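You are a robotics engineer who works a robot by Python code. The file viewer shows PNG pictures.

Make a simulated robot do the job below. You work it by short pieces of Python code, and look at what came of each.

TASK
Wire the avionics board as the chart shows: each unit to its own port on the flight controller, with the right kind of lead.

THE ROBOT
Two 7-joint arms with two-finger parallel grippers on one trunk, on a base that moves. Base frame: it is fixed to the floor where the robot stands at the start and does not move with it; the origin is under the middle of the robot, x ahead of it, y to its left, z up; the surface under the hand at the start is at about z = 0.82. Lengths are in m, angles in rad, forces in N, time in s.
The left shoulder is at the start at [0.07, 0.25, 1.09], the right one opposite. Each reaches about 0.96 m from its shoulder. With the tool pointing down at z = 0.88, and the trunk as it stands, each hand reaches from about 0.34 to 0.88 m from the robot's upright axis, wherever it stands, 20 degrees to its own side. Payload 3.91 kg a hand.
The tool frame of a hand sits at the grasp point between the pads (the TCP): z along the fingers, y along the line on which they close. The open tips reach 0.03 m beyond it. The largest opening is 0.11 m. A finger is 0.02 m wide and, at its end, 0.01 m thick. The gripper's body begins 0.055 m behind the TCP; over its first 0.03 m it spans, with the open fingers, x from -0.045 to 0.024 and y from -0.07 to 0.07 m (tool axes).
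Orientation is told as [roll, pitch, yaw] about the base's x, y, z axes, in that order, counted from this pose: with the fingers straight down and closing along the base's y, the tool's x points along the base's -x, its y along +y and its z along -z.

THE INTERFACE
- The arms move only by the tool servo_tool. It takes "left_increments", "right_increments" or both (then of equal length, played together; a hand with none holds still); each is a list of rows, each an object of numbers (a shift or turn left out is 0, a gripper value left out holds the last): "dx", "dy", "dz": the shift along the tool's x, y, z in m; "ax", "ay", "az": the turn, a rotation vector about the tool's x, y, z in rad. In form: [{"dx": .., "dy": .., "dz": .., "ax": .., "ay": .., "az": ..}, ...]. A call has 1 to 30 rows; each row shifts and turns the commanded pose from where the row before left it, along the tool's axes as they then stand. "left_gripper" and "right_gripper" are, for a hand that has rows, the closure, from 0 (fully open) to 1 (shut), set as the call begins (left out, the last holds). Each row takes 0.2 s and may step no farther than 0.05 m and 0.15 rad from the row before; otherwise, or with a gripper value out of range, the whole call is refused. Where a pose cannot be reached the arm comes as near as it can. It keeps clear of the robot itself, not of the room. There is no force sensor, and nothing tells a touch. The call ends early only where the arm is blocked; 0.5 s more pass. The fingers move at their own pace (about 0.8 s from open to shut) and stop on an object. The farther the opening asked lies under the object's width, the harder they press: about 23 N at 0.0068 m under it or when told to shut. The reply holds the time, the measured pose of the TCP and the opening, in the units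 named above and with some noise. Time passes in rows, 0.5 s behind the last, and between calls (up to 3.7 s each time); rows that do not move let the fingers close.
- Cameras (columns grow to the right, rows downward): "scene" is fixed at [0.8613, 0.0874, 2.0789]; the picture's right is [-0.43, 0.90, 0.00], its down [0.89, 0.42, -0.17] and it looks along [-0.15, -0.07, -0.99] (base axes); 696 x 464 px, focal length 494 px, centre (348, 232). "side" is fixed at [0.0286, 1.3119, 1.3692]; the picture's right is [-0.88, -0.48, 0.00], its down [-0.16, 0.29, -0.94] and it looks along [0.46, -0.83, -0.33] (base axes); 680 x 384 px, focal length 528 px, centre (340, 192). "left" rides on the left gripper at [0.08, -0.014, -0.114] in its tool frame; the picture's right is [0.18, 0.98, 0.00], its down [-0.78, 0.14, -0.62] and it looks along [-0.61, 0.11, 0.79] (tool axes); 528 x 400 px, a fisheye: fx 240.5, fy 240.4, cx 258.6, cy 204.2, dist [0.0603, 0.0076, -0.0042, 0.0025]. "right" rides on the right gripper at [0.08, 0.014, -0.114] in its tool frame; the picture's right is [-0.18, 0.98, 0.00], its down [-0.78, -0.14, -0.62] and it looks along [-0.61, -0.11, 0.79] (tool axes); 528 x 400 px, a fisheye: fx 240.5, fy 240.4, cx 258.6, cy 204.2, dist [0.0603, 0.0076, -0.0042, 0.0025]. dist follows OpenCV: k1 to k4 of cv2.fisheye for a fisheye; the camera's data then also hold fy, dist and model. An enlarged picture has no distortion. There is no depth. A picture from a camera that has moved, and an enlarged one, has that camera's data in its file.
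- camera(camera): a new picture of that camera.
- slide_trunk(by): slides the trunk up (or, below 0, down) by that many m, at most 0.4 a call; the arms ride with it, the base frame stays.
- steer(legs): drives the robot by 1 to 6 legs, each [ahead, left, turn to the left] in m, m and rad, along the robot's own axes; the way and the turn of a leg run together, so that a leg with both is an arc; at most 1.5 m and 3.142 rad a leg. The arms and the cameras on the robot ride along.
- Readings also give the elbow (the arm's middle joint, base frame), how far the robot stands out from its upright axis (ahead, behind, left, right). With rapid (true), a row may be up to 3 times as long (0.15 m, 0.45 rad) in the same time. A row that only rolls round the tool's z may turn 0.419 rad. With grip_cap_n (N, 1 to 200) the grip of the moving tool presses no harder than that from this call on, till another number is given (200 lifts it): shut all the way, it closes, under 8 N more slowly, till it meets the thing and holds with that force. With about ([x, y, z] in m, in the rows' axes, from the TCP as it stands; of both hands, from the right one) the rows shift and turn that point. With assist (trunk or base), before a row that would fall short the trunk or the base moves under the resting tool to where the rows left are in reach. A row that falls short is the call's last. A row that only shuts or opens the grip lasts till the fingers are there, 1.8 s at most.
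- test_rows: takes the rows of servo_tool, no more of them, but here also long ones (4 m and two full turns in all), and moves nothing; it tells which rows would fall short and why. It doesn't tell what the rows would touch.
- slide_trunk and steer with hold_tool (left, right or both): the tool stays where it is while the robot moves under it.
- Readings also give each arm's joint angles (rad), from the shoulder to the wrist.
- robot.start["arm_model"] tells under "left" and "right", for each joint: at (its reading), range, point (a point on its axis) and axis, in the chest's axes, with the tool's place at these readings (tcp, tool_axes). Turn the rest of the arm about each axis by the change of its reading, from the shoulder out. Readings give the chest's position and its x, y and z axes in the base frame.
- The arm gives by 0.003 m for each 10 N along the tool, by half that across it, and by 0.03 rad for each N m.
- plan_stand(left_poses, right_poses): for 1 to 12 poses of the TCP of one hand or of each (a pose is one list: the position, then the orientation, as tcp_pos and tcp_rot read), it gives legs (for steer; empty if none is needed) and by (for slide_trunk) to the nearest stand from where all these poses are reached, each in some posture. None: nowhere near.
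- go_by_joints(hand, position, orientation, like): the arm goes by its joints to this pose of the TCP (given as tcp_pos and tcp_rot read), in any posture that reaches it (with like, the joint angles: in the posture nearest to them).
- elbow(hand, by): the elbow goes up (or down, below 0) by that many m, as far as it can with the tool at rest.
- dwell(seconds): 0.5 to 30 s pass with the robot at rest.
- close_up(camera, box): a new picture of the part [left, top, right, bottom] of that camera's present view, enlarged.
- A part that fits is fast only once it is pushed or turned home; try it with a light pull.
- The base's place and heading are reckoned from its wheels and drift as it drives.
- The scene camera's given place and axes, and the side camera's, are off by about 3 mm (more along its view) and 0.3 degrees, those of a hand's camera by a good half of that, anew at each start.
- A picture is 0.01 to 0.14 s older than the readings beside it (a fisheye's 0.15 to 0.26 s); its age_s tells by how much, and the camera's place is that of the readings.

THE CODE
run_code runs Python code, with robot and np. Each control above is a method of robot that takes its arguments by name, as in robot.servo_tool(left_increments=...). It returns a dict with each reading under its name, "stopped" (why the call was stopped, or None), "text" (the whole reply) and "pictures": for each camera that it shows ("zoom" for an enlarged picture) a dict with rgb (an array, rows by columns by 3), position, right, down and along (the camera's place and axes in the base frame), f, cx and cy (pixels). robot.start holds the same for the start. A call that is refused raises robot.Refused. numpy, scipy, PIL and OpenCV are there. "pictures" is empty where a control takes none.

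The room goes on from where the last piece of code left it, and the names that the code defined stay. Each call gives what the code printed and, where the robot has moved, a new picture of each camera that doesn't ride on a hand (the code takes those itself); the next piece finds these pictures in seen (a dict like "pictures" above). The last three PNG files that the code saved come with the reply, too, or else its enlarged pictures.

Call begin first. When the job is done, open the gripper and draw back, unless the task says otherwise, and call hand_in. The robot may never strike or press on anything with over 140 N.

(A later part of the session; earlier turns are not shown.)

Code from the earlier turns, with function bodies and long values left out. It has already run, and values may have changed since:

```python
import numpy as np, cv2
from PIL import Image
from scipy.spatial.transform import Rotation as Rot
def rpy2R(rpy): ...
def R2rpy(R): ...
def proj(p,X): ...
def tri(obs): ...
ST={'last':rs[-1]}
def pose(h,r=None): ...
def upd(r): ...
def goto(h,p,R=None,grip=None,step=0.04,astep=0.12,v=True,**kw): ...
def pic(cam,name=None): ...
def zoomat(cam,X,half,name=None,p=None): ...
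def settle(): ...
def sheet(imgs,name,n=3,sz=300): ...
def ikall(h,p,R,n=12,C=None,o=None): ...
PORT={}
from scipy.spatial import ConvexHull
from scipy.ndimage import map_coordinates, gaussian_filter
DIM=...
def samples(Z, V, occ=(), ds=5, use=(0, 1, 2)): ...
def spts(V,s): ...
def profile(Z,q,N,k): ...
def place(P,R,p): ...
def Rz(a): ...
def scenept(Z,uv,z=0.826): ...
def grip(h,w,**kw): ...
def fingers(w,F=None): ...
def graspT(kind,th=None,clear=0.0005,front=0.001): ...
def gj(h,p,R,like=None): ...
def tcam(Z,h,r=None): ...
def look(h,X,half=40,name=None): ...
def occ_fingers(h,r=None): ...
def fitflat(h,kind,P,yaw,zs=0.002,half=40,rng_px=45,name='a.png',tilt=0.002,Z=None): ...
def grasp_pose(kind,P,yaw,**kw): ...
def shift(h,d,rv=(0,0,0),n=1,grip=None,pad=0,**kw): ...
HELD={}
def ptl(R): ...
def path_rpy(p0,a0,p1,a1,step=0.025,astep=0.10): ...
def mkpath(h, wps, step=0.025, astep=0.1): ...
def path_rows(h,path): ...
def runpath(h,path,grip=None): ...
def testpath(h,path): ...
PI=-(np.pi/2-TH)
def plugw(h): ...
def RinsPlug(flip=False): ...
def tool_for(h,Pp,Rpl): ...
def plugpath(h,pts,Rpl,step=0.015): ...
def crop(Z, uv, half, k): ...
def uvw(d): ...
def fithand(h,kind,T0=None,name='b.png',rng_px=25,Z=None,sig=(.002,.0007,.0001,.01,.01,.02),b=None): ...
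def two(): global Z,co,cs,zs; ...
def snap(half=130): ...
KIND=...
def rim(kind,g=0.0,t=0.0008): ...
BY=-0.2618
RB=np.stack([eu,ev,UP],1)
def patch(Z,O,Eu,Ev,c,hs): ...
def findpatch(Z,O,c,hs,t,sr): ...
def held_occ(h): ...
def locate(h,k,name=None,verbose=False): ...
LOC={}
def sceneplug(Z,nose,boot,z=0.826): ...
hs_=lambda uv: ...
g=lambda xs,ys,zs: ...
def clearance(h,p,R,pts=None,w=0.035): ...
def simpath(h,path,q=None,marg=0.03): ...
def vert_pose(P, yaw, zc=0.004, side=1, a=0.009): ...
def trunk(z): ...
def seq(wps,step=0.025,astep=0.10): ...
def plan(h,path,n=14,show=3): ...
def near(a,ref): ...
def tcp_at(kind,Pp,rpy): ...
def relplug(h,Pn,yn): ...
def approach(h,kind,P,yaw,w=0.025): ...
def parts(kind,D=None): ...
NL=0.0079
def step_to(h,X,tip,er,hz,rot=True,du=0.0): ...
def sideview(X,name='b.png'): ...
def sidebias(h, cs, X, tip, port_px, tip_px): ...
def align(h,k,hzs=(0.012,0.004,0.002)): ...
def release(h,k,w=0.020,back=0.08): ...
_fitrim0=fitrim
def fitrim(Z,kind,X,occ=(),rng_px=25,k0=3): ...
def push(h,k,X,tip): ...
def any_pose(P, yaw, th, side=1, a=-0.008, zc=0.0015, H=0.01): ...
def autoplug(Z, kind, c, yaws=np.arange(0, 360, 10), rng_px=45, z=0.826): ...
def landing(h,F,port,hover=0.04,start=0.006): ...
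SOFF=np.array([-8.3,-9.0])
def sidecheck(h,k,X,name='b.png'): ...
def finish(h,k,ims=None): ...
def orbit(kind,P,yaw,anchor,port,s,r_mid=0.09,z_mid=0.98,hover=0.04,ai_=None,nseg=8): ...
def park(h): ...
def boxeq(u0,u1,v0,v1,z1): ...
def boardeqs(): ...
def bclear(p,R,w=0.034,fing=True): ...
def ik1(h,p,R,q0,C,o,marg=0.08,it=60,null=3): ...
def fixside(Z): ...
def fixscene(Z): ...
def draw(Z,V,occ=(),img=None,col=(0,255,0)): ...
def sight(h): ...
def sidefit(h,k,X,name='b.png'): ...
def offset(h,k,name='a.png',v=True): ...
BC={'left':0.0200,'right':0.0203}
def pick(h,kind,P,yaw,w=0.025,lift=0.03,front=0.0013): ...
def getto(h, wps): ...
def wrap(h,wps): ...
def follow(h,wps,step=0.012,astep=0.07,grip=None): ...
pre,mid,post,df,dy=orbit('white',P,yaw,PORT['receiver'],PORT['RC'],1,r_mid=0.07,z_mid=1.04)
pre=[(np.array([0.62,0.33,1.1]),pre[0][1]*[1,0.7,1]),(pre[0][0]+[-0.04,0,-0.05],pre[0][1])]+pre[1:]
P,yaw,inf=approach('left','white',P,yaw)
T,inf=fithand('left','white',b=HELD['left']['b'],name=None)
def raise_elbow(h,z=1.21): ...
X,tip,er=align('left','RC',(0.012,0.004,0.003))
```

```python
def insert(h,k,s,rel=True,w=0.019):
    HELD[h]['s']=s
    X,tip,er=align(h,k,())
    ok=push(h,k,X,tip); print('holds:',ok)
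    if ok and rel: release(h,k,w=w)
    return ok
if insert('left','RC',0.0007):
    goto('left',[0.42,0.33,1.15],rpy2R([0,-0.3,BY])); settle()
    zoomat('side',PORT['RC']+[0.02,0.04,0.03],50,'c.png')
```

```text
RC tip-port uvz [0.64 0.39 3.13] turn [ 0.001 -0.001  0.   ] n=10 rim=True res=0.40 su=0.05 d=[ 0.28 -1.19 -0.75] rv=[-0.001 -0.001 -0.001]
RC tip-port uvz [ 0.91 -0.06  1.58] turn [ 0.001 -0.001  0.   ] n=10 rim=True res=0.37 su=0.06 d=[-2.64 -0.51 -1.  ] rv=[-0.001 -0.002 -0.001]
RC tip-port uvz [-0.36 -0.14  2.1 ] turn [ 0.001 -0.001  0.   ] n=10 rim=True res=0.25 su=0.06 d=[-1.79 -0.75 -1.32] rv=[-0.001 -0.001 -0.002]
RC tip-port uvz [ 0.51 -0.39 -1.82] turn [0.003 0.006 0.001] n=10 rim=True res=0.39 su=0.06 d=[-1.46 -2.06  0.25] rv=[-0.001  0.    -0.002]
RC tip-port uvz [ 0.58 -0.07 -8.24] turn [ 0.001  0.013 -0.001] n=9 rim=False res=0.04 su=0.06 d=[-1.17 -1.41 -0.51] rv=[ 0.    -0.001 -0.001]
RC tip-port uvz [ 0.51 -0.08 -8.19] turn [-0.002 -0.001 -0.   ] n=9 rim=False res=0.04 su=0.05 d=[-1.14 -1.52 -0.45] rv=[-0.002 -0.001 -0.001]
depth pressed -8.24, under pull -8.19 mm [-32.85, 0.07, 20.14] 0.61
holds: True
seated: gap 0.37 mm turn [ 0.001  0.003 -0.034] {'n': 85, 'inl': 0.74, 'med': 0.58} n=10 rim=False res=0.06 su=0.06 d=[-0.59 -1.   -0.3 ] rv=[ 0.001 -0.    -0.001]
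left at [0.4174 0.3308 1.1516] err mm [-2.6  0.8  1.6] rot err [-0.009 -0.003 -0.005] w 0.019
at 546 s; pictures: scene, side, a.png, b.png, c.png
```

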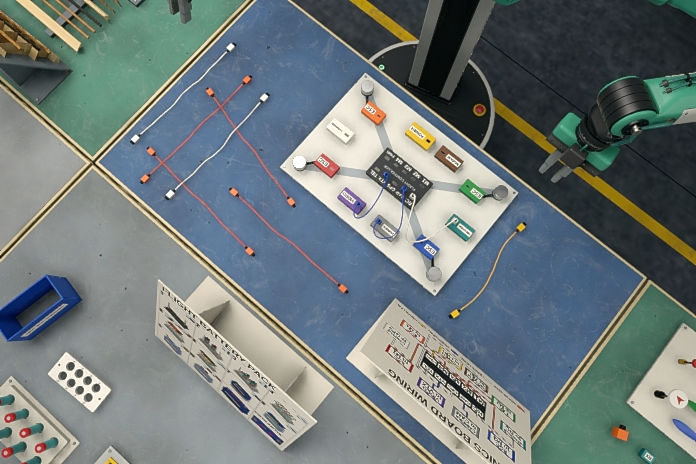

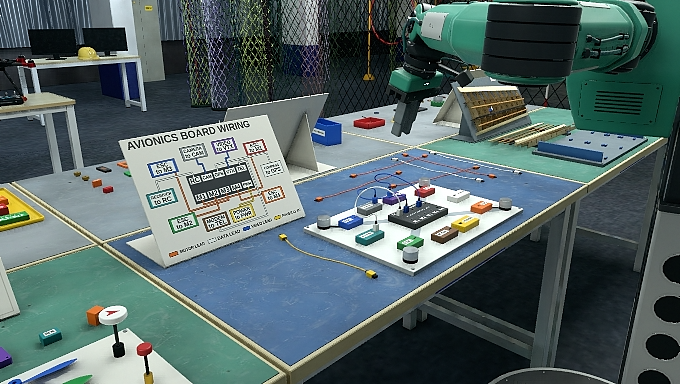

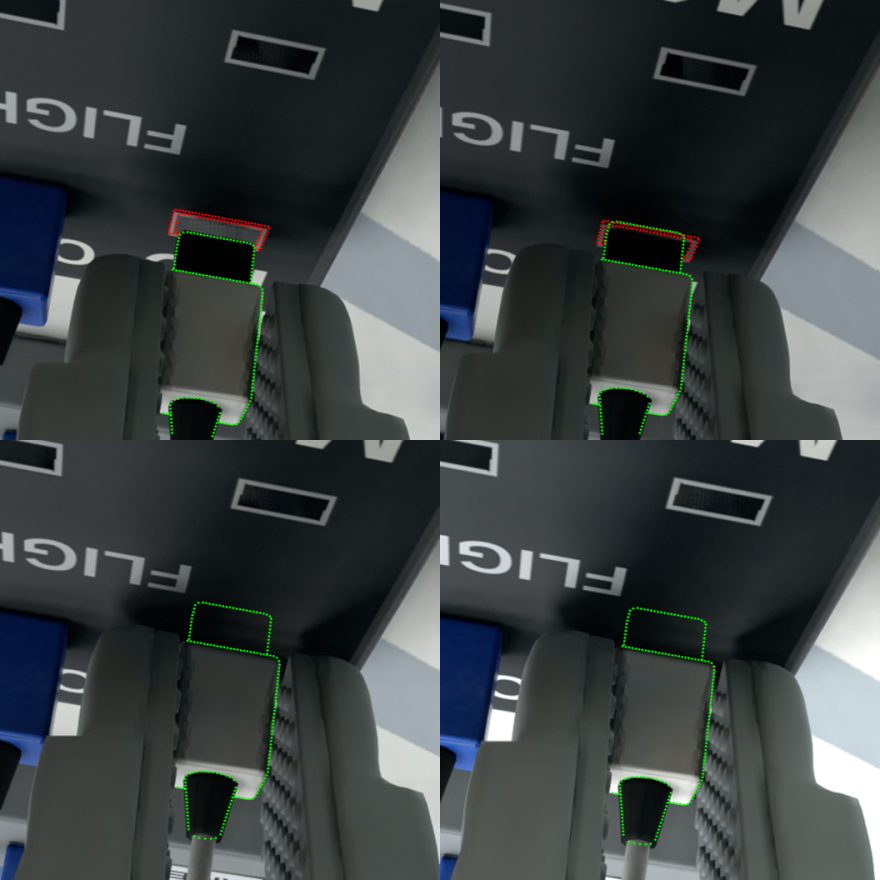

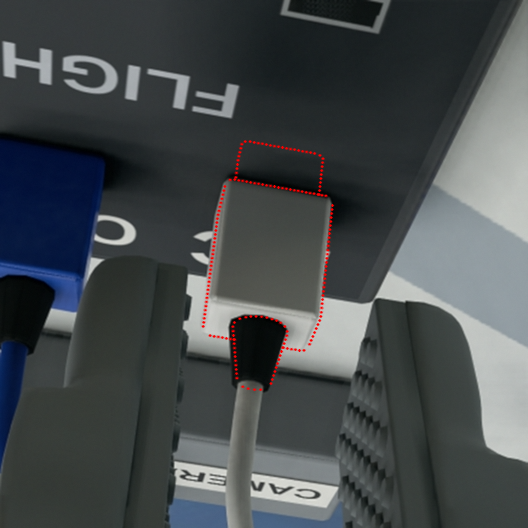

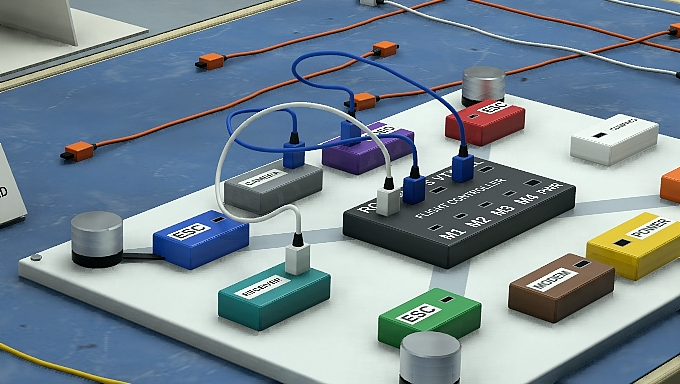

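```python
park('left')
def findplug(kind,px,yr,S=None,rng_px=45):
    S=S or pic('scene'); c=scenept(S,px); zA=zoomat('scene',c+[0.007,0,0],38,None,S)
    P,yaw=autoplug(zA,kind,c,np.arange(yr[0],yr[1],3),rng_px); print(kind,P,round(np.degrees(yaw))); return P,yaw
def firstend(h,kind,P,yaw,liftxy,port,dirn,D,zh,k,ai=None):
    pt,Rt=grasp_pose(kind,P,yaw); ap=R2rpy(Rt); ai=np.array([0,PI,BY]) if ai is None else np.array(ai); ai=near(ai,ap[2]); ai[2]+=2*np.pi*k
    Hl=np.r_[port[:2]+D*np.array([np.cos(dirn),np.sin(dirn)]),zh]; m=(pt[:2]+np.array(liftxy))/2
    pre=[(np.r_[m*0.3+pt[:2]*0.7,1.05],ap*[1,0.8,1]),(pt+[0,0,0.035],ap),(pt,ap),(pt+[0,0,0.03],ap)]
    mid=[(np.r_[m,1.02],ap*[1,0.5,1]),(np.r_[liftxy,zh+0.03],np.array([0,0.0,ap[2]+(ai[2]-ap[2])*0.4])),(tcp_at(kind,Hl,ai),ai)]
    post=[(tcp_at(kind,port+[0,0,0.04],ai),ai),(tcp_at(kind,port,ai),ai)]
    return pre,mid,post,round(np.degrees(ai[2]-ap[2]))
S=pic('scene')
Pa,ya=findplug('white',(170,195),(-45,10),S); Pb,yb=findplug('white',(265,97),(140,190),S)
for P,yaw,lx,ks in ((Pa,ya,(0.50,-0.39),(0,1)),(Pb,yb,(0.68,-0.44),(0,))):
    for k in ks:
        pre,mid,post,dy=firstend('right','white',P,yaw,lx,PORT['compass'],np.radians(-84),0.33,1.165,k); print(dy); plan('right',seq(pre+mid+post),show=1)
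```

```text
left at [0.4517 0.4711 1.1993] err mm [ 1.7  1.1 -0.7] rot err [-0.003  0.005  0.005] q [ 1.76  1.62 -1.58  2.14  1.58 -1.44  0.27] w 0.019
white [ 0.7751 -0.4684  0.826 ] -15
white [ 0.4149 -0.365   0.826 ] 164
180
540
1
at 548 s; pictures: scene, side, a.png
```

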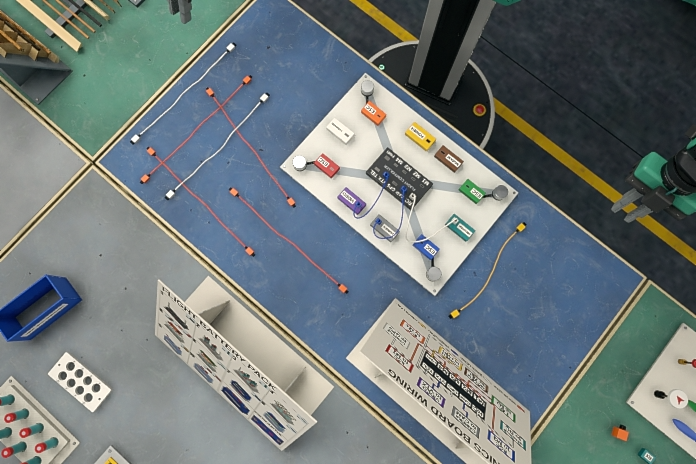

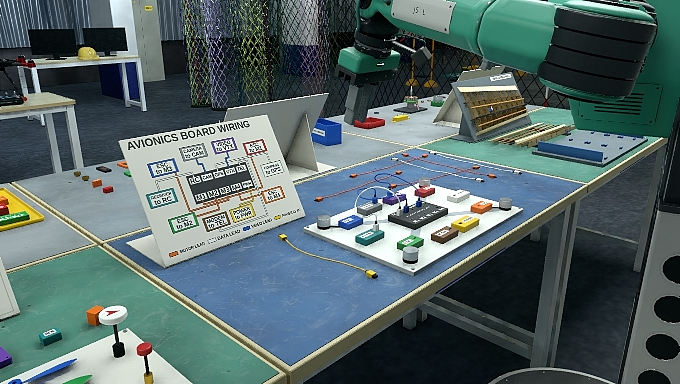

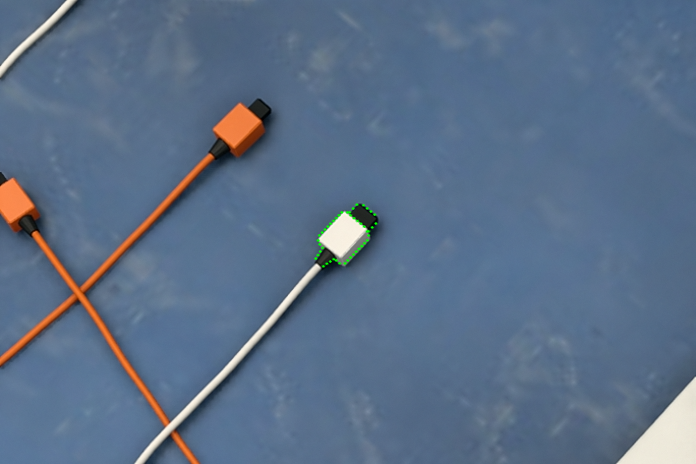

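```python
def land_wps(kind,H,al,port,ai,z0,hover=0.04):
    z1=port[2]+hover; out=[]
    for s in (0,0.15,0.3,0.45,0.6,0.75,0.88,1.0):
        f=0.35*s+0.65*s**2.0; a=np.array(al)+(np.array(ai)-al)*s**2
        out.append((tcp_at(kind,np.r_[H[:2]+(port[:2]-H[:2])*s,z0+(z1-z0)*f],a),a))
    return out
def firstend(h,kind,P,yaw,liftxy,port,dirn,D,zh,k,dl=(0,0,0),ai=None):
    pt,Rt=grasp_pose(kind,P,yaw); ap=R2rpy(Rt); ai=np.array([0,PI,BY]) if ai is None else np.array(ai); ai=near(ai,ap[2]); ai[2]+=2*np.pi*k
    al=ai+dl; Hl=np.r_[port[:2]+D*np.array([np.cos(dirn),np.sin(dirn)]),zh]; m=(pt[:2]+np.array(liftxy))/2
    pre=[(np.r_[m*0.3+pt[:2]*0.7,1.05],ap*[1,0.8,1]),(pt+[0,0,0.035],ap),(pt,ap),(pt+[0,0,0.03],ap)]
    mid=[(np.r_[m,1.02],ap*[1,0.5,1]),(np.r_[liftxy,zh+0.03],np.array([0,0.0,ap[2]+(al[2]-ap[2])*0.4])),(tcp_at(kind,Hl,al),al)]
    post=land_wps(kind,Hl,al,port,ai,zh-0.04)+[(tcp_at(kind,port,ai),ai)]
    return pre,mid,post,round(np.degrees(ai[2]-ap[2]))
def why(h,path):
    for m,q,pts in ikall(h,*path[0],6)[:2]:
        s=simpath(h,path,q); print('  ',np.round(q,2),s, '' if s['ok'] else path[int(s['at'].split('/')[0])][0])
trunk(1.42)
for P,yaw,lx,ks in ((Pa,ya,(0.55,-0.40),(0,-1)),(Pb,yb,(0.68,-0.44),(0,))):
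    for k in ks:
        pre,mid,post,dy=firstend('right','white',P,yaw,lx,PORT['compass'],np.radians(-84),0.33,1.165,k,(0,0.5,0)); print(dy); path=seq(pre+mid+post)
        if not plan('right',path,show=1): why('right',path)
```

```text
chest [0.0014, -0.0001, 1.4177] [0.4525 0.4694 1.1981] [ 0.4513 -0.4704  1.2033]
180
   [ 1.42  0.96 -1.98  1.49  0.59 -0.68 -1.68] {'ok': False, 'at': '27/78', 'q': array([ 1.63,  1.13, -1.98,  1.71,  1.49, -0.98, -2.91])} [ 0.5917 -0.4129  1.12  ]
   [ 1.53  0.93 -2.14  1.49  0.59 -0.64 -1.59] {'ok': False, 'at': '27/78', 'q': array([ 1.63,  1.13, -1.98,  1.71,  1.49, -0.98, -2.91])} [ 0.5917 -0.4129  1.12  ]
-180
start [ 1.04  0.99 -1.41  1.49  0.57 -0.81 -1.97] {'ok': True, 'margin': np.float64(0.25), 'elbow': np.float64(1.17), 'clear': np.float64(0.158), 'q': array([ 0.91,  0.48, -1.99,  1.9 ,  0.16, -1.49,  2.13])}
1
start [ 1.49  0.91 -2.08  1.41  2.13 -1.59  0.63] {'ok': True, 'margin': np.float64(0.25), 'elbow': np.float64(1.19), 'clear': np.float64(0.204), 'q': array([ 0.93,  0.47, -2.02,  1.9 ,  0.17, -1.48,  2.15])}
at 550 s; pictures: scene, side
```

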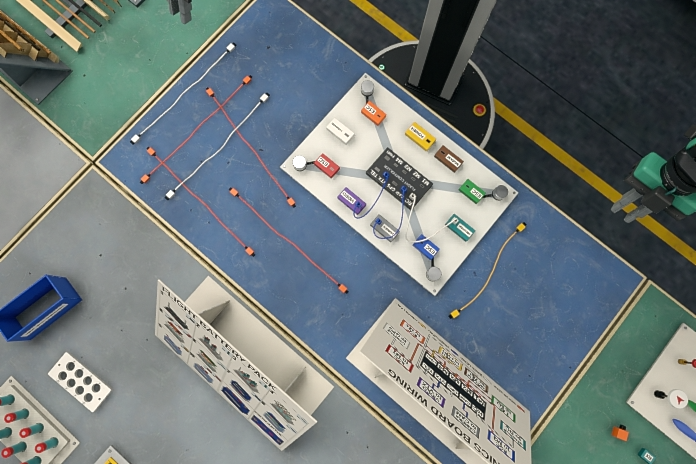

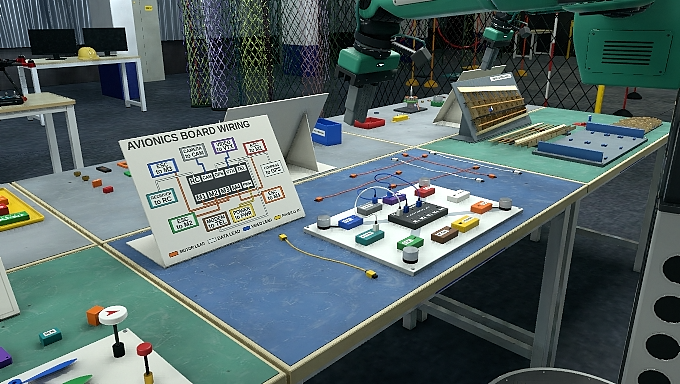

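```python
P,yaw=Pb,yb
pre,mid,post,dy=firstend('right','white',P,yaw,(0.69,-0.45),PORT['compass'],np.radians(-89),0.32,1.18,0,(0,0.5,0))
getto('right',pre+mid+post); print(testpath('right',mkpath('right',wrap('right',pre[1:]+mid+post))))
P,yaw,inf=approach('right','white',P,yaw); assert inf['inl']>0.55
pick('right','white',P,yaw,front=0.0009)
follow('right',mid); upd(robot.dwell(seconds=5))
p,R=pose('right'); zs=zoomat('side',p+[0.03,0,-0.17],62,'c.png')
```

```text
start [ 1.7   0.78 -2.48  1.41  2.36 -1.44  0.5 ] {'ok': True, 'margin': np.float64(0.17), 'elbow': np.float64(1.19), 'clear': np.float64(0.199), 'q': array([ 0.93,  0.47, -2.02,  1.9 ,  0.17, -1.48,  2.15])}
right joints [ 1.66  0.83 -2.38  1.43  2.28 -1.47  0.55] err mm [-1.1  0.5  0.1] elbow [0.3501, -0.5389, 1.4309]
every row is in reach
hover [ 0.4152 -0.3652  0.8266] 2.886 {'n': 142, 'inl': 0.88, 'med': 0.28, 'tilt': [-0.0, 0.0]}
low [ 0.4136 -0.3654  0.8274] 2.886 {'n': 164, 'inl': 0.85, 'med': 0.28, 'tilt': [-0.0, 0.0]}
  tcp in plug [-30.71  -0.04  21.53] a at contact depth -30.18 0.85
  tcp in plug [-31.24   0.22  20.47] a at contact depth -31.23 0.85
  tcp in plug [-31.39   0.07  19.87] a at contact depth -31.67 0.85
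  tcp in plug [-31.63   0.18  18.81] a at contact depth -32.43 0.86
  tcp in plug [-31.78   0.13  18.84] a at contact depth -32.57 0.85
  moved along by 1.07
width 0.0129
in hand {'n': 100, 'inl': 0.87, 'med': 0.67, 'tcp_in_plug': [-32.66, -0.15, 20.44], 'rot': [0.01, -0.007, 0.009]} 0.0129
free-range fit [-32.0, -0.03, 19.25]
right at [ 0.4337 -0.4325  1.2178] err mm [-0.6  2.6 -0.2] rot err [-0.004 -0.001  0.003] q [ 1.99  1.5  -2.04  2.2   1.46 -1.45  0.96] w 0.0129
at 587 s; pictures: scene, side, a.png, b.png, c.png
```

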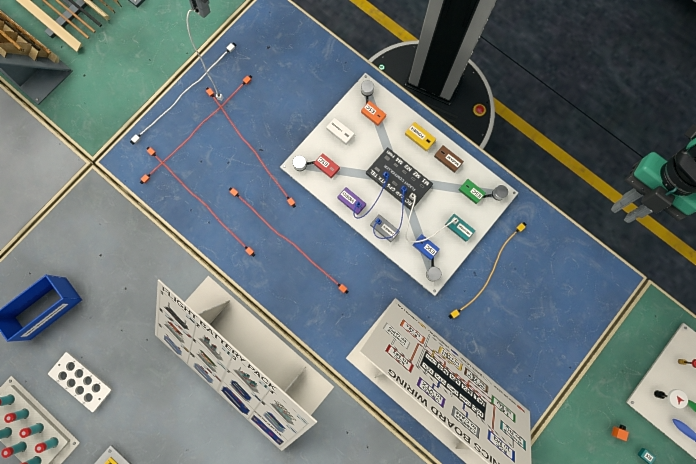

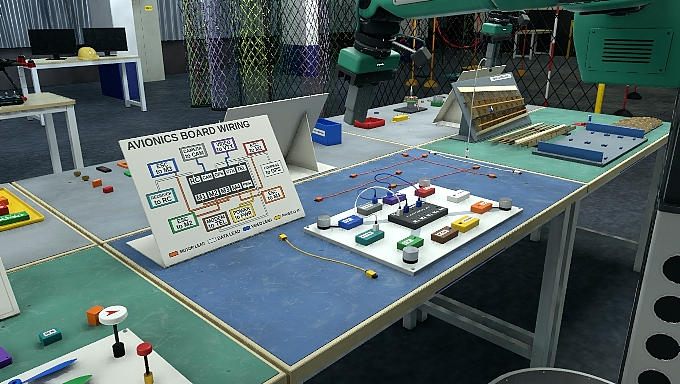

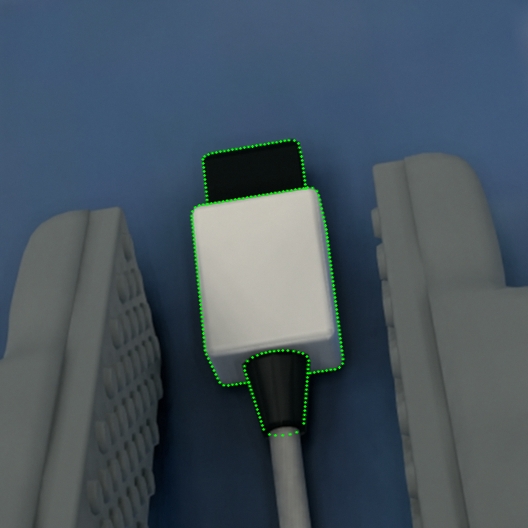

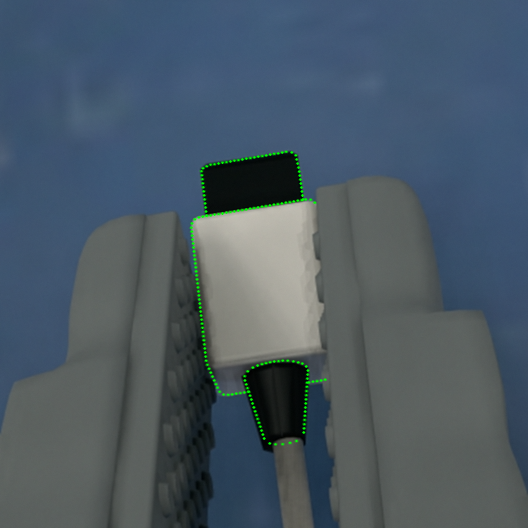

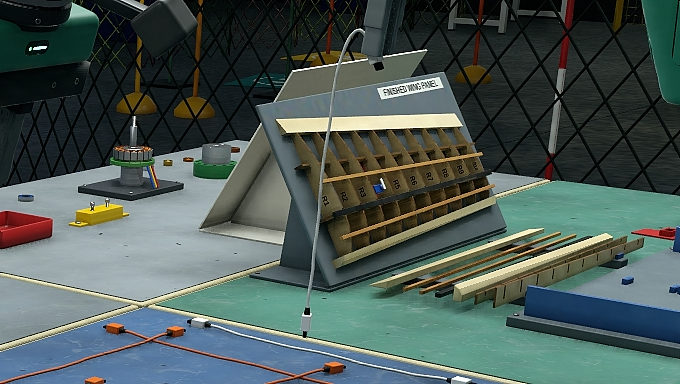

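```python
def hangtip(h,zs,px,spx):
    F,e=tri([(fixside(zs),px),(fixscene(seen['scene']),spx)]); Pp,_=plugw(h); print('free tip',F,e,F-Pp); return F,Pp
def land(h,kind,F,Pp,Lxy,port,ai=None,start=0.006):
    a=R2rpy(pose(h)[1]); ai=near(np.array([0,PI,BY]) if ai is None else ai,a[2]); H=np.r_[np.array(Lxy)-(F-Pp)[:2],Pp[2]]
    w=land_wps(kind,H,a,port,ai,0.821+(Pp-F)[2]+start)
    follow(h,[(tcp_at(kind,H,a),a),w[0]],0.006); upd(robot.dwell(seconds=3))
    follow(h,w[1:],0.006); settle()
    T,inf=fithand(h,kind,b=HELD[h]['b'],name=None); print(inf)
F,Pp=hangtip('right',zs,(305,337),(220,97))
land('right','white',F,Pp,(0.468,-0.435),PORT['compass'])
X,tip,er=align('right','compass',(0.012,0.004,0.003))
s_=sidefit('right','compass',X)
zoomat('scene',PORT['compass']+[0.03,-0.15,0],55,'c.png');
```

```text
free tip [ 0.4893 -0.4536  0.8736] [array([ 2.1, -0.8]), array([-0. ,  0.9])] [ 0.0523 -0.0196 -0.3052]
right at [ 0.4116 -0.4155  1.1702] err mm [-0.6 -1.2 -0. ] rot err [-0. -0.  0.] q [ 1.88  1.51 -2.08  2.27  1.35 -1.35  1.04] w 0.0128
right at [ 0.4127 -0.1098  0.9213] err mm [ 1.2  0.8 -0.4] rot err [-0.002  0.001 -0.012] q [ 1.13  0.41 -2.18  2.01  0.3  -1.52  2.31] w 0.0128
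{'n': 101, 'inl': 0.81, 'med': 0.38, 'tcp_in_plug': [-32.65, -0.2, 20.44], 'rot': [0.005, 0.002, -0.001]}
compass tip-port uvz [ 1.82  1.06 30.68] turn [ 0.005 -0.013  0.018] n=5 rim=True res=0.02 su=0.33 d=[-2.34 -0.42 -0.14] rv=[ 0.001 -0.    -0.001]
compass tip-port uvz [-0.32 -0.41 11.17] turn [ 0.     0.002 -0.   ] n=5 rim=True res=0.03 su=0.35 d=[-1.93 -1.25  1.06] rv=[ 0.001 -0.    -0.002]
compass tip-port uvz [ 0.04 -0.2   5.44] turn [0.    0.002 0.001] n=5 rim=True res=0.03 su=0.36 d=[-1.7  -1.72 -0.91] rv=[ 0.002 -0.    -0.   ]
compass tip-port uvz [-0.1   0.64  2.81] turn [ 0.     0.002 -0.001] n=5 rim=True res=0.03 su=0.36 d=[-0.99 -0.44  0.82] rv=[ 0.    -0.    -0.002]
compass tip-port uvz [-0.32 -0.01  1.92] turn [0.    0.002 0.   ] n=5 rim=True res=0.04 su=0.37 d=[-0.77 -2.49  0.91] rv=[ 0.002 -0.    -0.001]
side: along sight -2.6 mm -> tip-port [-2.57  0.17  3.2 ] rim shift -4 20
at 612 s; pictures: scene, side, a.png, b.png, c.png
```

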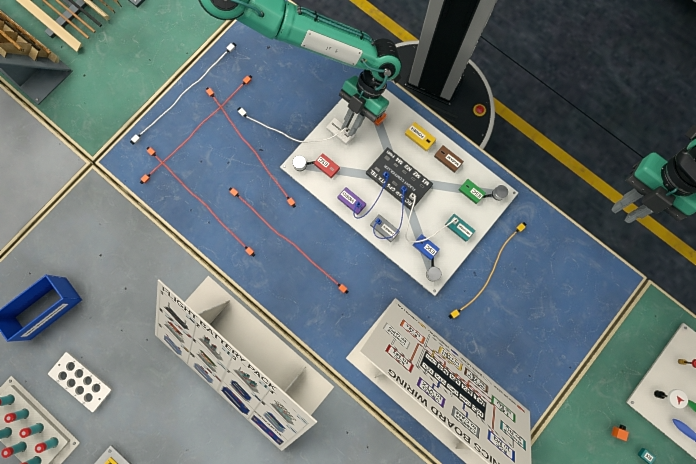

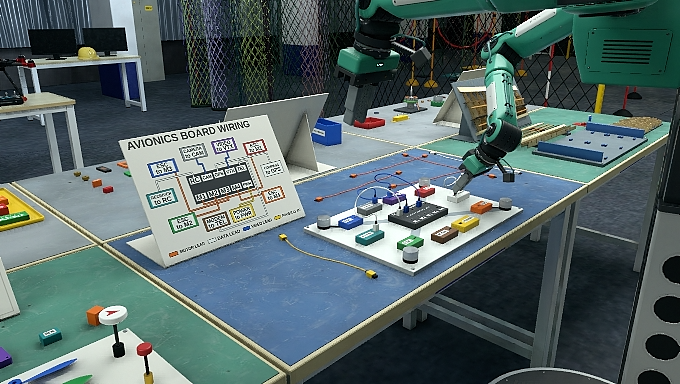

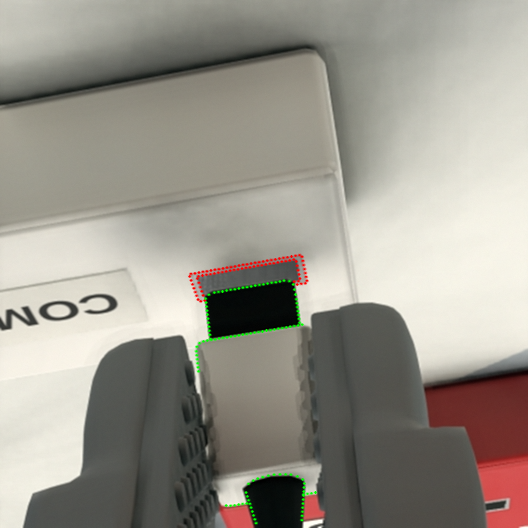

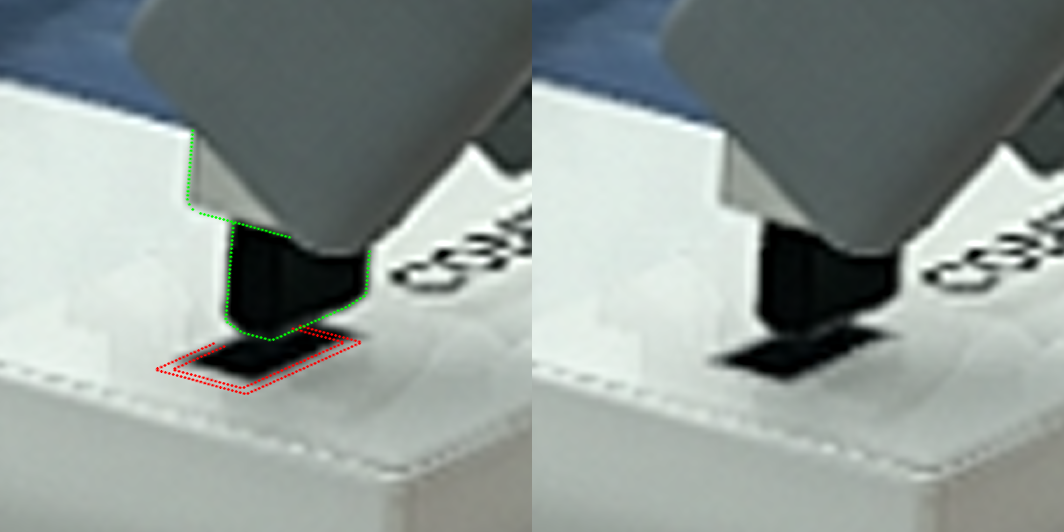

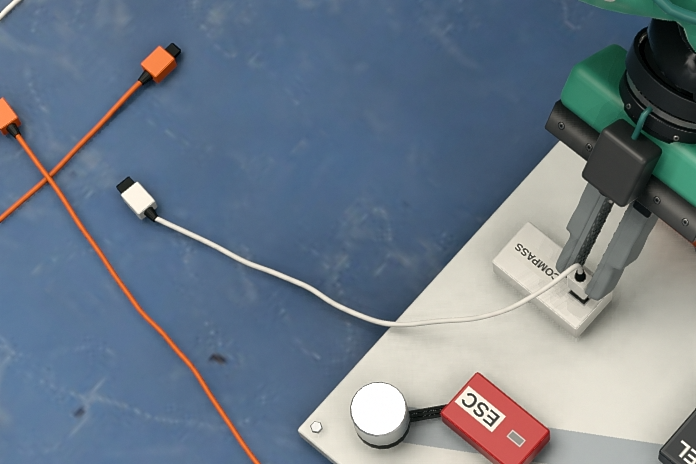

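```python
def sidefit(h,k,X,name='b.png',cam='side'):
    zs=zoomat('side',X+[0,0,0.01],30); cs=crop(zs,proj(zs,X+[0,0,0.005])+SOFF,38,7)
    Pp,Rpl=plugw(h); V=place(parts(KIND[k]),Rpl,Pp)[:2]; FV_=place(fingers(ST['last'][h+'_width']),*pose(h)[::-1]); d=sight(h)
    c2=dict(cs); c2['cx']+=7*SOFF[0]; c2['cy']+=7*SOFF[1]; c2.pop('_f',None)
    occ=[ConvexHull(v).equations for v in V+FV_]
    c2['_f']=gaussian_filter(np.sqrt(cs['rgb'].astype(np.float32)+4),(1.5,1.5,0))*2.5
    gl=gaussian_filter(np.sqrt(cs['rgb'].astype(np.float32).mean(2)+2),2); gy,gx=np.gradient(gl)
    Vr=place([rim(KIND[k],0,0.0009)[1]],RB,X); s,N=samples(c2,Vr,occ,ds=3); q=proj(c2,spts(Vr,s)); N=N*np.sign(((q-proj(c2,X))*N).sum(1))[:,None]
    sh=np.arange(-50,51); sc=0
    for (x,y),n in zip(q,N):
        ix=np.ix_(np.clip(int(round(y))+sh,0,gl.shape[0]-1),np.clip(int(round(x))+sh,0,gl.shape[1]-1)); sc=sc+np.clip(gx[ix]*n[0]+gy[ix]*n[1],-0.5,0.5)
    i,j=np.unravel_index(sc.argmax(),sc.shape); c2['cx']+=sh[j]; c2['cy']+=sh[i]
    best_=[]; ss=np.arange(-3.5,3.51,0.1)
    for s_ in ss:
        Vs=[v+d*s_*1e-3 for v in V]; s,N=samples(c2,Vs,[ConvexHull(v+d*s_*1e-3).equations for v in FV_],ds=3); P3=spts(Vs,s); ok=np.abs(N[:,0])>0.9
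        t,gq=profile(c2,proj(c2,P3[ok]),N[ok],2); best_.append(np.minimum(gq[:,len(t)//2],6).mean())
    s_=ss[int(np.argmax(gaussian_filter(np.array(best_),1)))]
    img=draw(c2,[v+d*s_*1e-3 for v in V],[ConvexHull(v+d*s_*1e-3).equations for v in FV_],draw(c2,place(rim(KIND[k]),RB,X),occ,col=(255,0,0)))
    if name: Image.fromarray(np.hstack([img,cs['rgb']])).save(name)
    tip=Pp+Rpl[:,0]*NL+d*s_*1e-3; print('side: along sight %.1f mm -> tip-port'%s_,uvw(tip-X),'rim shift',sh[j],sh[i],'px per mm',np.round(proj(c2,tip+d*0.001)-proj(c2,tip),1)); return s_*1e-3
s_=sidefit('right','compass',X)
```

```text
side: along sight -1.2 mm -> tip-port [-1.36  0.07  2.51] rim shift 12 13 px per mm [-11.5   3.8]
at 612 s; pictures: b.png
```

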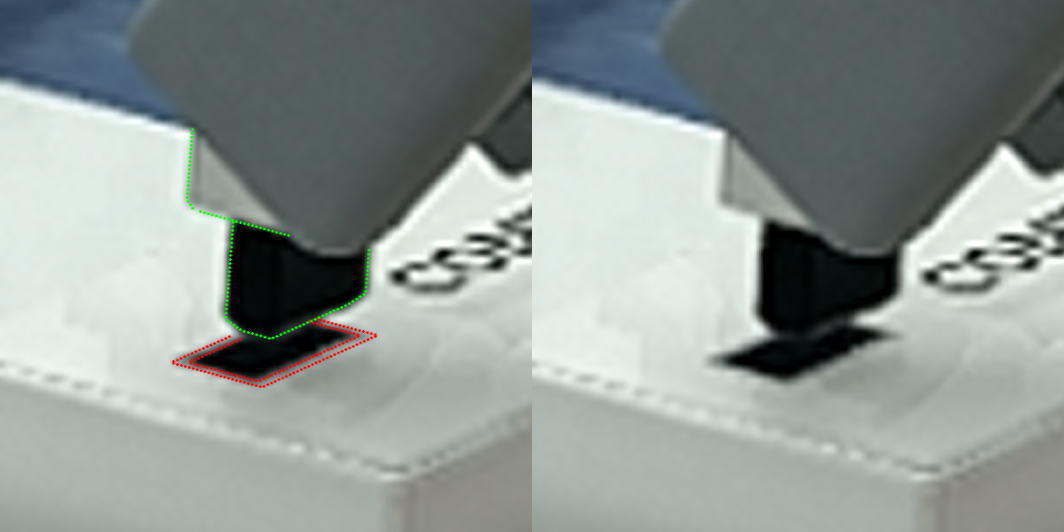

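```python
if insert('right','compass',-0.0012):
    goto('right',[0.40,-0.15,1.15],rpy2R([0,-0.2,BY])); settle()
    Image.open('a.png').save('c.png')
    S=pic('scene'); P,yaw=findplug('white',(243,112),(-130,-70),S)
    pt,Rt=grasp_pose('white',P,yaw); print(bclear(pt,Rt))
    for s in (1,-1):
        pre,mid,post,df,dy=orbit('white',P,yaw,PORT['compass'],PORT['GPS'],s,r_mid=0.10,z_mid=1.04); print(s,df,dy); plan('right',seq(pre+mid+post),show=2)
```

```text
compass tip-port uvz [-1.27  0.06  2.45] turn [0.    0.002 0.001] n=5 rim=True res=0.06 su=0.39 d=[-0.87 -2.47  0.97] rv=[ 0.002 -0.001 -0.001]
compass tip-port uvz [-0.02  0.27  1.62] turn [0.    0.002 0.   ] n=5 rim=True res=0.06 su=0.38 d=[-1.42 -1.04  0.19] rv=[ 0.002 -0.001 -0.001]
compass tip-port uvz [-0.01  0.05 -2.09] turn [0.001 0.006 0.001] n=4 rim=True res=0.01 su=0.36 d=[-1.95 -0.61  0.69] rv=[ 0.    -0.    -0.002]
compass tip-port uvz [ 1.61 -0.17 -8.6 ] turn [0.002 0.01  0.015] n=4 rim=True res=0.09 su=0.39 d=[-2.64 -1.31 -0.42] rv=[-0.002  0.     0.014]
compass tip-port uvz [ 1.08 -0.12 -8.06] turn [-0.002 -0.005  0.006] n=4 rim=True res=0.06 su=0.38 d=[-2.05 -1.25  1.52] rv=[ 0.001 -0.     0.004]
depth pressed -8.60, under pull -8.06 mm [-32.32, 0.01, 20.46] 0.57
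holds: False
at 619 s; pictures: scene, side, a.png
```

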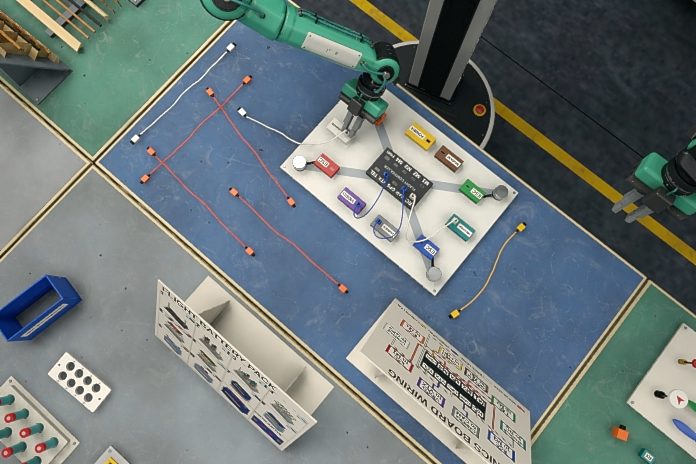

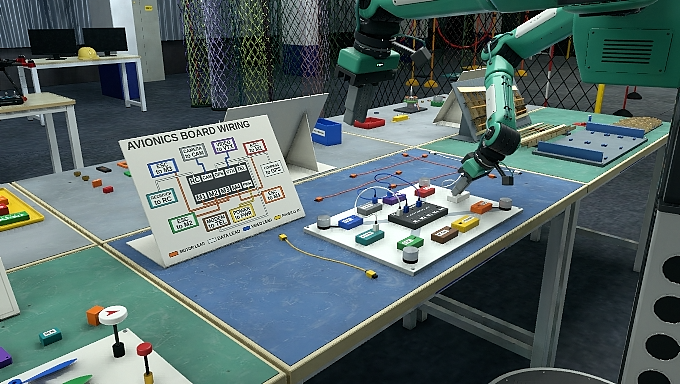

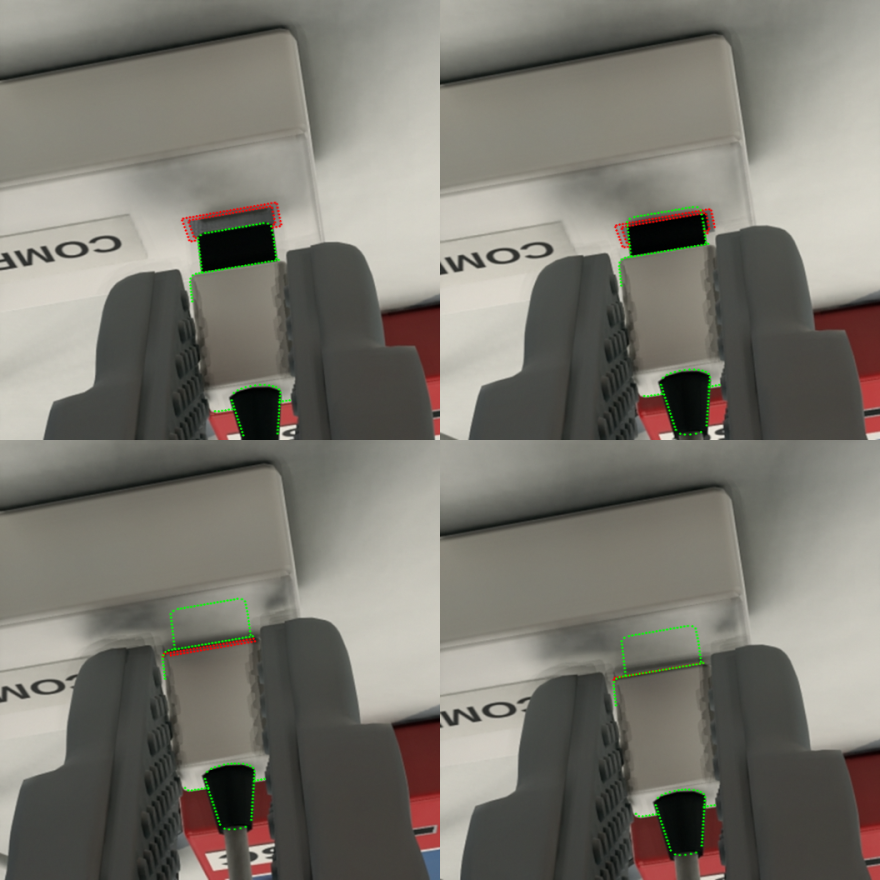

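```python
NORIM=[False]
def fitrim(Z,kind,X,occ=(),rng_px=25,k0=3):
    if NORIM[0]: return X,dict(inl=0,n=0)
    try: return _fitrim0(Z,kind,X,occ,rng_px,k0)
    except (IndexError,ValueError): return X,dict(inl=0,n=0)
def finish(h,k,ims=None):
    ims=ims or []; NORIM[0]=True
    try:
        def depth():
            X,tip,er=offset(h,k,None); d=tip-X; s=sight(h); ims.append(LOC['img']); return d[2]-s[2]/np.hypot(s[0],s[1])*(d@s*0+d[:2]@s[:2]/np.hypot(s[0],s[1]))
        d1=depth()
        shift(h,[0,0,-0.0015],n=1,pad=2)
        shift(h,[0,0,0.007],n=3,pad=1); shift(h,[0,0,0.002],n=2,pad=2)
        d2=depth()
        shift(h,[0,0,-0.002],n=1,pad=1)
    finally: NORIM[0]=False
    T,inf=fithand(h,HELD[h]['kind'],b=HELD[h]['b'],name=None)
    print('depth pressed %.2f, under pull %.2f mm'%(d1*1000,d2*1000),inf['tcp_in_plug'],inf['inl'])
    sheet(ims,'a.png',2,440); return d2<-0.0071 and d2-d1<0.0005
_release0=release
def release(h,k,w=0.019,back=0.08):
    NORIM[0]=True
    try: _release0(h,k,w,back)
    finally: NORIM[0]=False
shift('right',[0,0,-0.0055],n=3,pad=2); ok=finish('right','compass'); print(ok)
if ok:
    release('right','compass')
    goto('right',[0.40,-0.15,1.15],rpy2R([0,-0.2,BY])); settle()
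    S=pic('scene'); P,yaw=findplug('white',(243,112),(-130,-70),S)
    pt,Rt=grasp_pose('white',P,yaw); print(bclear(pt,Rt))
    for s in (1,-1):
        pre,mid,post,df,dy=orbit('white',P,yaw,PORT['compass'],PORT['GPS'],s,r_mid=0.10,z_mid=1.04); print(s,df,dy); plan('right',seq(pre+mid+post),show=2)
```

```text
compass tip-port uvz [-0.05  0.3  -8.04] turn [0.005 0.01  0.005] n=3 rim=False res=0.01 su=0.76 d=[-0.56 -1.21  0.12] rv=[-0.  0.  0.]
compass tip-port uvz [-0.04  0.34 -7.87] turn [ 0.001 -0.006  0.004] n=3 rim=False res=0.01 su=0.75 d=[-1.42 -2.33  0.13] rv=[-0.001  0.     0.002]
depth pressed -8.08, under pull -7.91 mm [-32.23, 0.0, 20.47] 0.57
True
seated: gap 0.50 mm turn [-0.001  0.012 -0.038] {'n': 84, 'inl': 0.93, 'med': 0.44} n=4 rim=False res=0.01 su=0.57 d=[-1.93 -0.54  1.09] rv=[-0.     0.     0.001]
right at [ 0.401  -0.1511  1.1482] err mm [ 1.  -1.1 -1.8] rot err [-0.006 -0.003  0.008] w 0.0191
white [ 0.4821 -0.4094  0.826 ] -112
0.0411
1 149 277
-1 -211 -83
start [ 1.57  0.61 -2.32  1.66  1.4  -1.78 -0.08] {'ok': True, 'margin': np.float64(0.15), 'elbow': np.float64(1.2), 'clear': np.float64(0.21), 'q': array([ 1.01,  0.04, -2.  ,  1.5 ,  0.42, -1.44,  2.14])}
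at 629 s; pictures: scene, side, b.png, a.png
```

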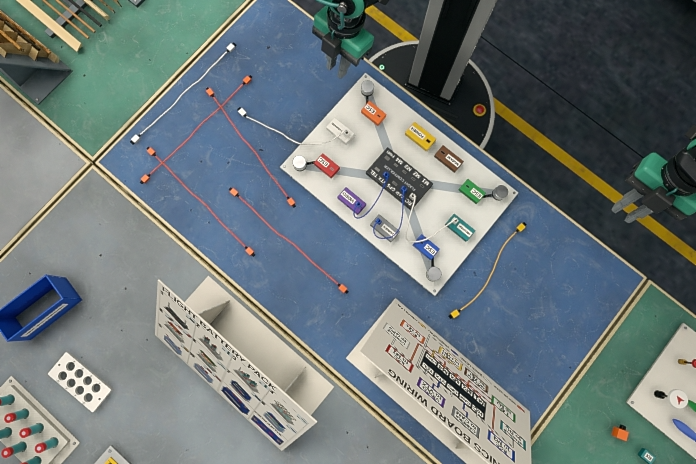

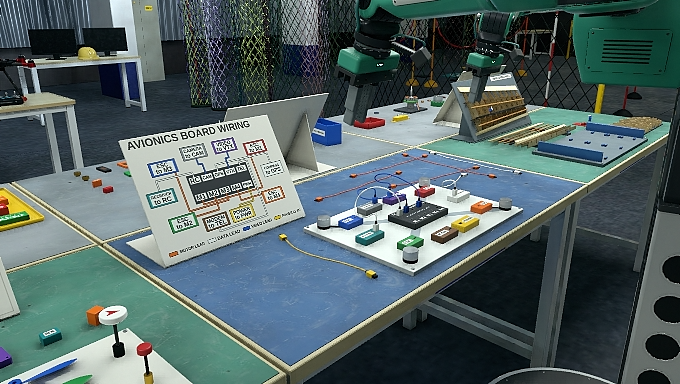

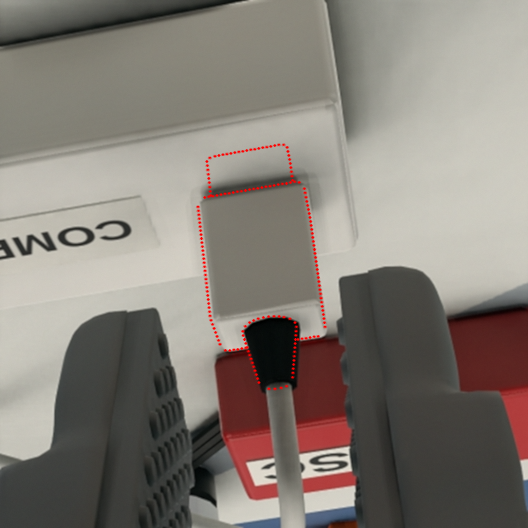

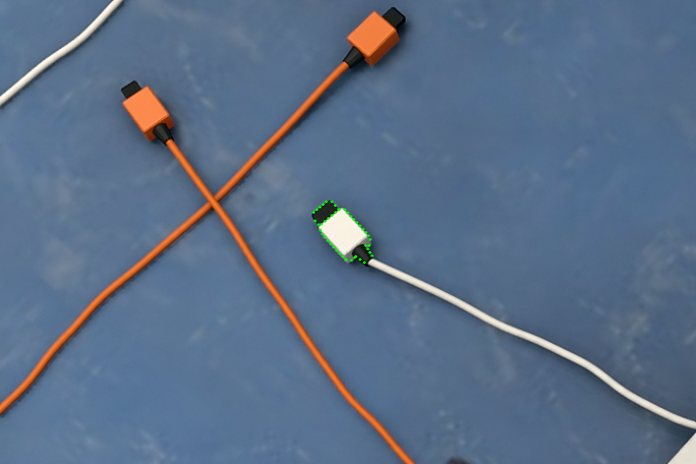

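```python
pre,mid,post,df,dy=orbit('white',P,yaw,PORT['compass'],PORT['GPS'],-1,r_mid=0.08,z_mid=1.04,hover=0.05)
getto('right',pre+mid+post); t=testpath('right',mkpath('right',wrap('right',pre[1:]+mid+post))); print(t); assert 'every row' in t
P,yaw,inf=approach('right','white',P,yaw); assert inf['inl']>0.55
pick('right','white',P,yaw,front=0.0009)
follow('right',mid); settle()
T,inf=fithand('right','white',b=HELD['right']['b'],name=None); print(inf)
zoomat('scene',PORT['GPS']+[0.02,-0.05,0],55,'c.png')
X,tip,er=offset('right','GPS'); zoomat('side',PORT['GPS']+[0.02,-0.03,0.04],45,'b.png');
```

```text
by rows {'ok': True, 'margin': np.float64(0.16), 'elbow': np.float64(1.2), 'clear': np.float64(0.21), 'q': array([ 1.  ,  0.05, -1.99,  1.5 ,  0.42, -1.45,  2.13])}
right at [ 0.4929 -0.3804  1.0492] err mm [-1.  -0.3  1.7] rot err [ 0.008  0.006 -0.002] q [ 1.49  0.68 -2.18  1.68  1.32 -1.88 -0.1 ] w 0.0191
every row is in reach
hover [ 0.4818 -0.4093  0.827 ] -1.973 {'n': 144, 'inl': 0.88, 'med': 0.2, 'tilt': [-0.0, 0.0]}
low [ 0.482  -0.4096  0.8259] -1.969 {'n': 164, 'inl': 0.85, 'med': 0.22, 'tilt': [0.0, 0.0]}
  tcp in plug [-31.17  -0.14  21.73] a at contact depth -30.54 0.84
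  tcp in plug [-31.23   0.55  20.74] a at contact depth -31.09 0.86
  tcp in plug [-31.42   0.3   19.43] a at contact depth -31.92 0.85
  tcp in plug [-31.19   0.2   19.2 ] a at contact depth -31.81 0.86
width 0.0131
in hand {'n': 100, 'inl': 0.79, 'med': 0.53, 'tcp_in_plug': [-32.1, -0.01, 20.44], 'rot': [0.008, -0.004, 0.0]} 0.013
free-range fit [-31.63, 0.08, 19.62]
right at [0.4772 0.0562 0.9339] err mm [ 0.7 -0.1  1.7] rot err [ 0.005 -0.003 -0.005] q [ 0.98  0.11 -1.85  1.64  0.38 -1.58  2.04] w 0.013
{'n': 100, 'inl': 0.73, 'med': 0.53, 'tcp_in_plug': [-32.1, -0.06, 20.44], 'rot': [0.006, -0.006, -0.001]}
GPS tip-port uvz [ 0.19  1.49 42.89] turn [-0.006 -0.001  0.01 ] n=12 rim=True res=0.29 su=0.04 d=[-0.74 -1.81  0.73] rv=[-0.003 -0.001 -0.001]
at 657 s; pictures: scene, side, c.png, a.png, b.png
```

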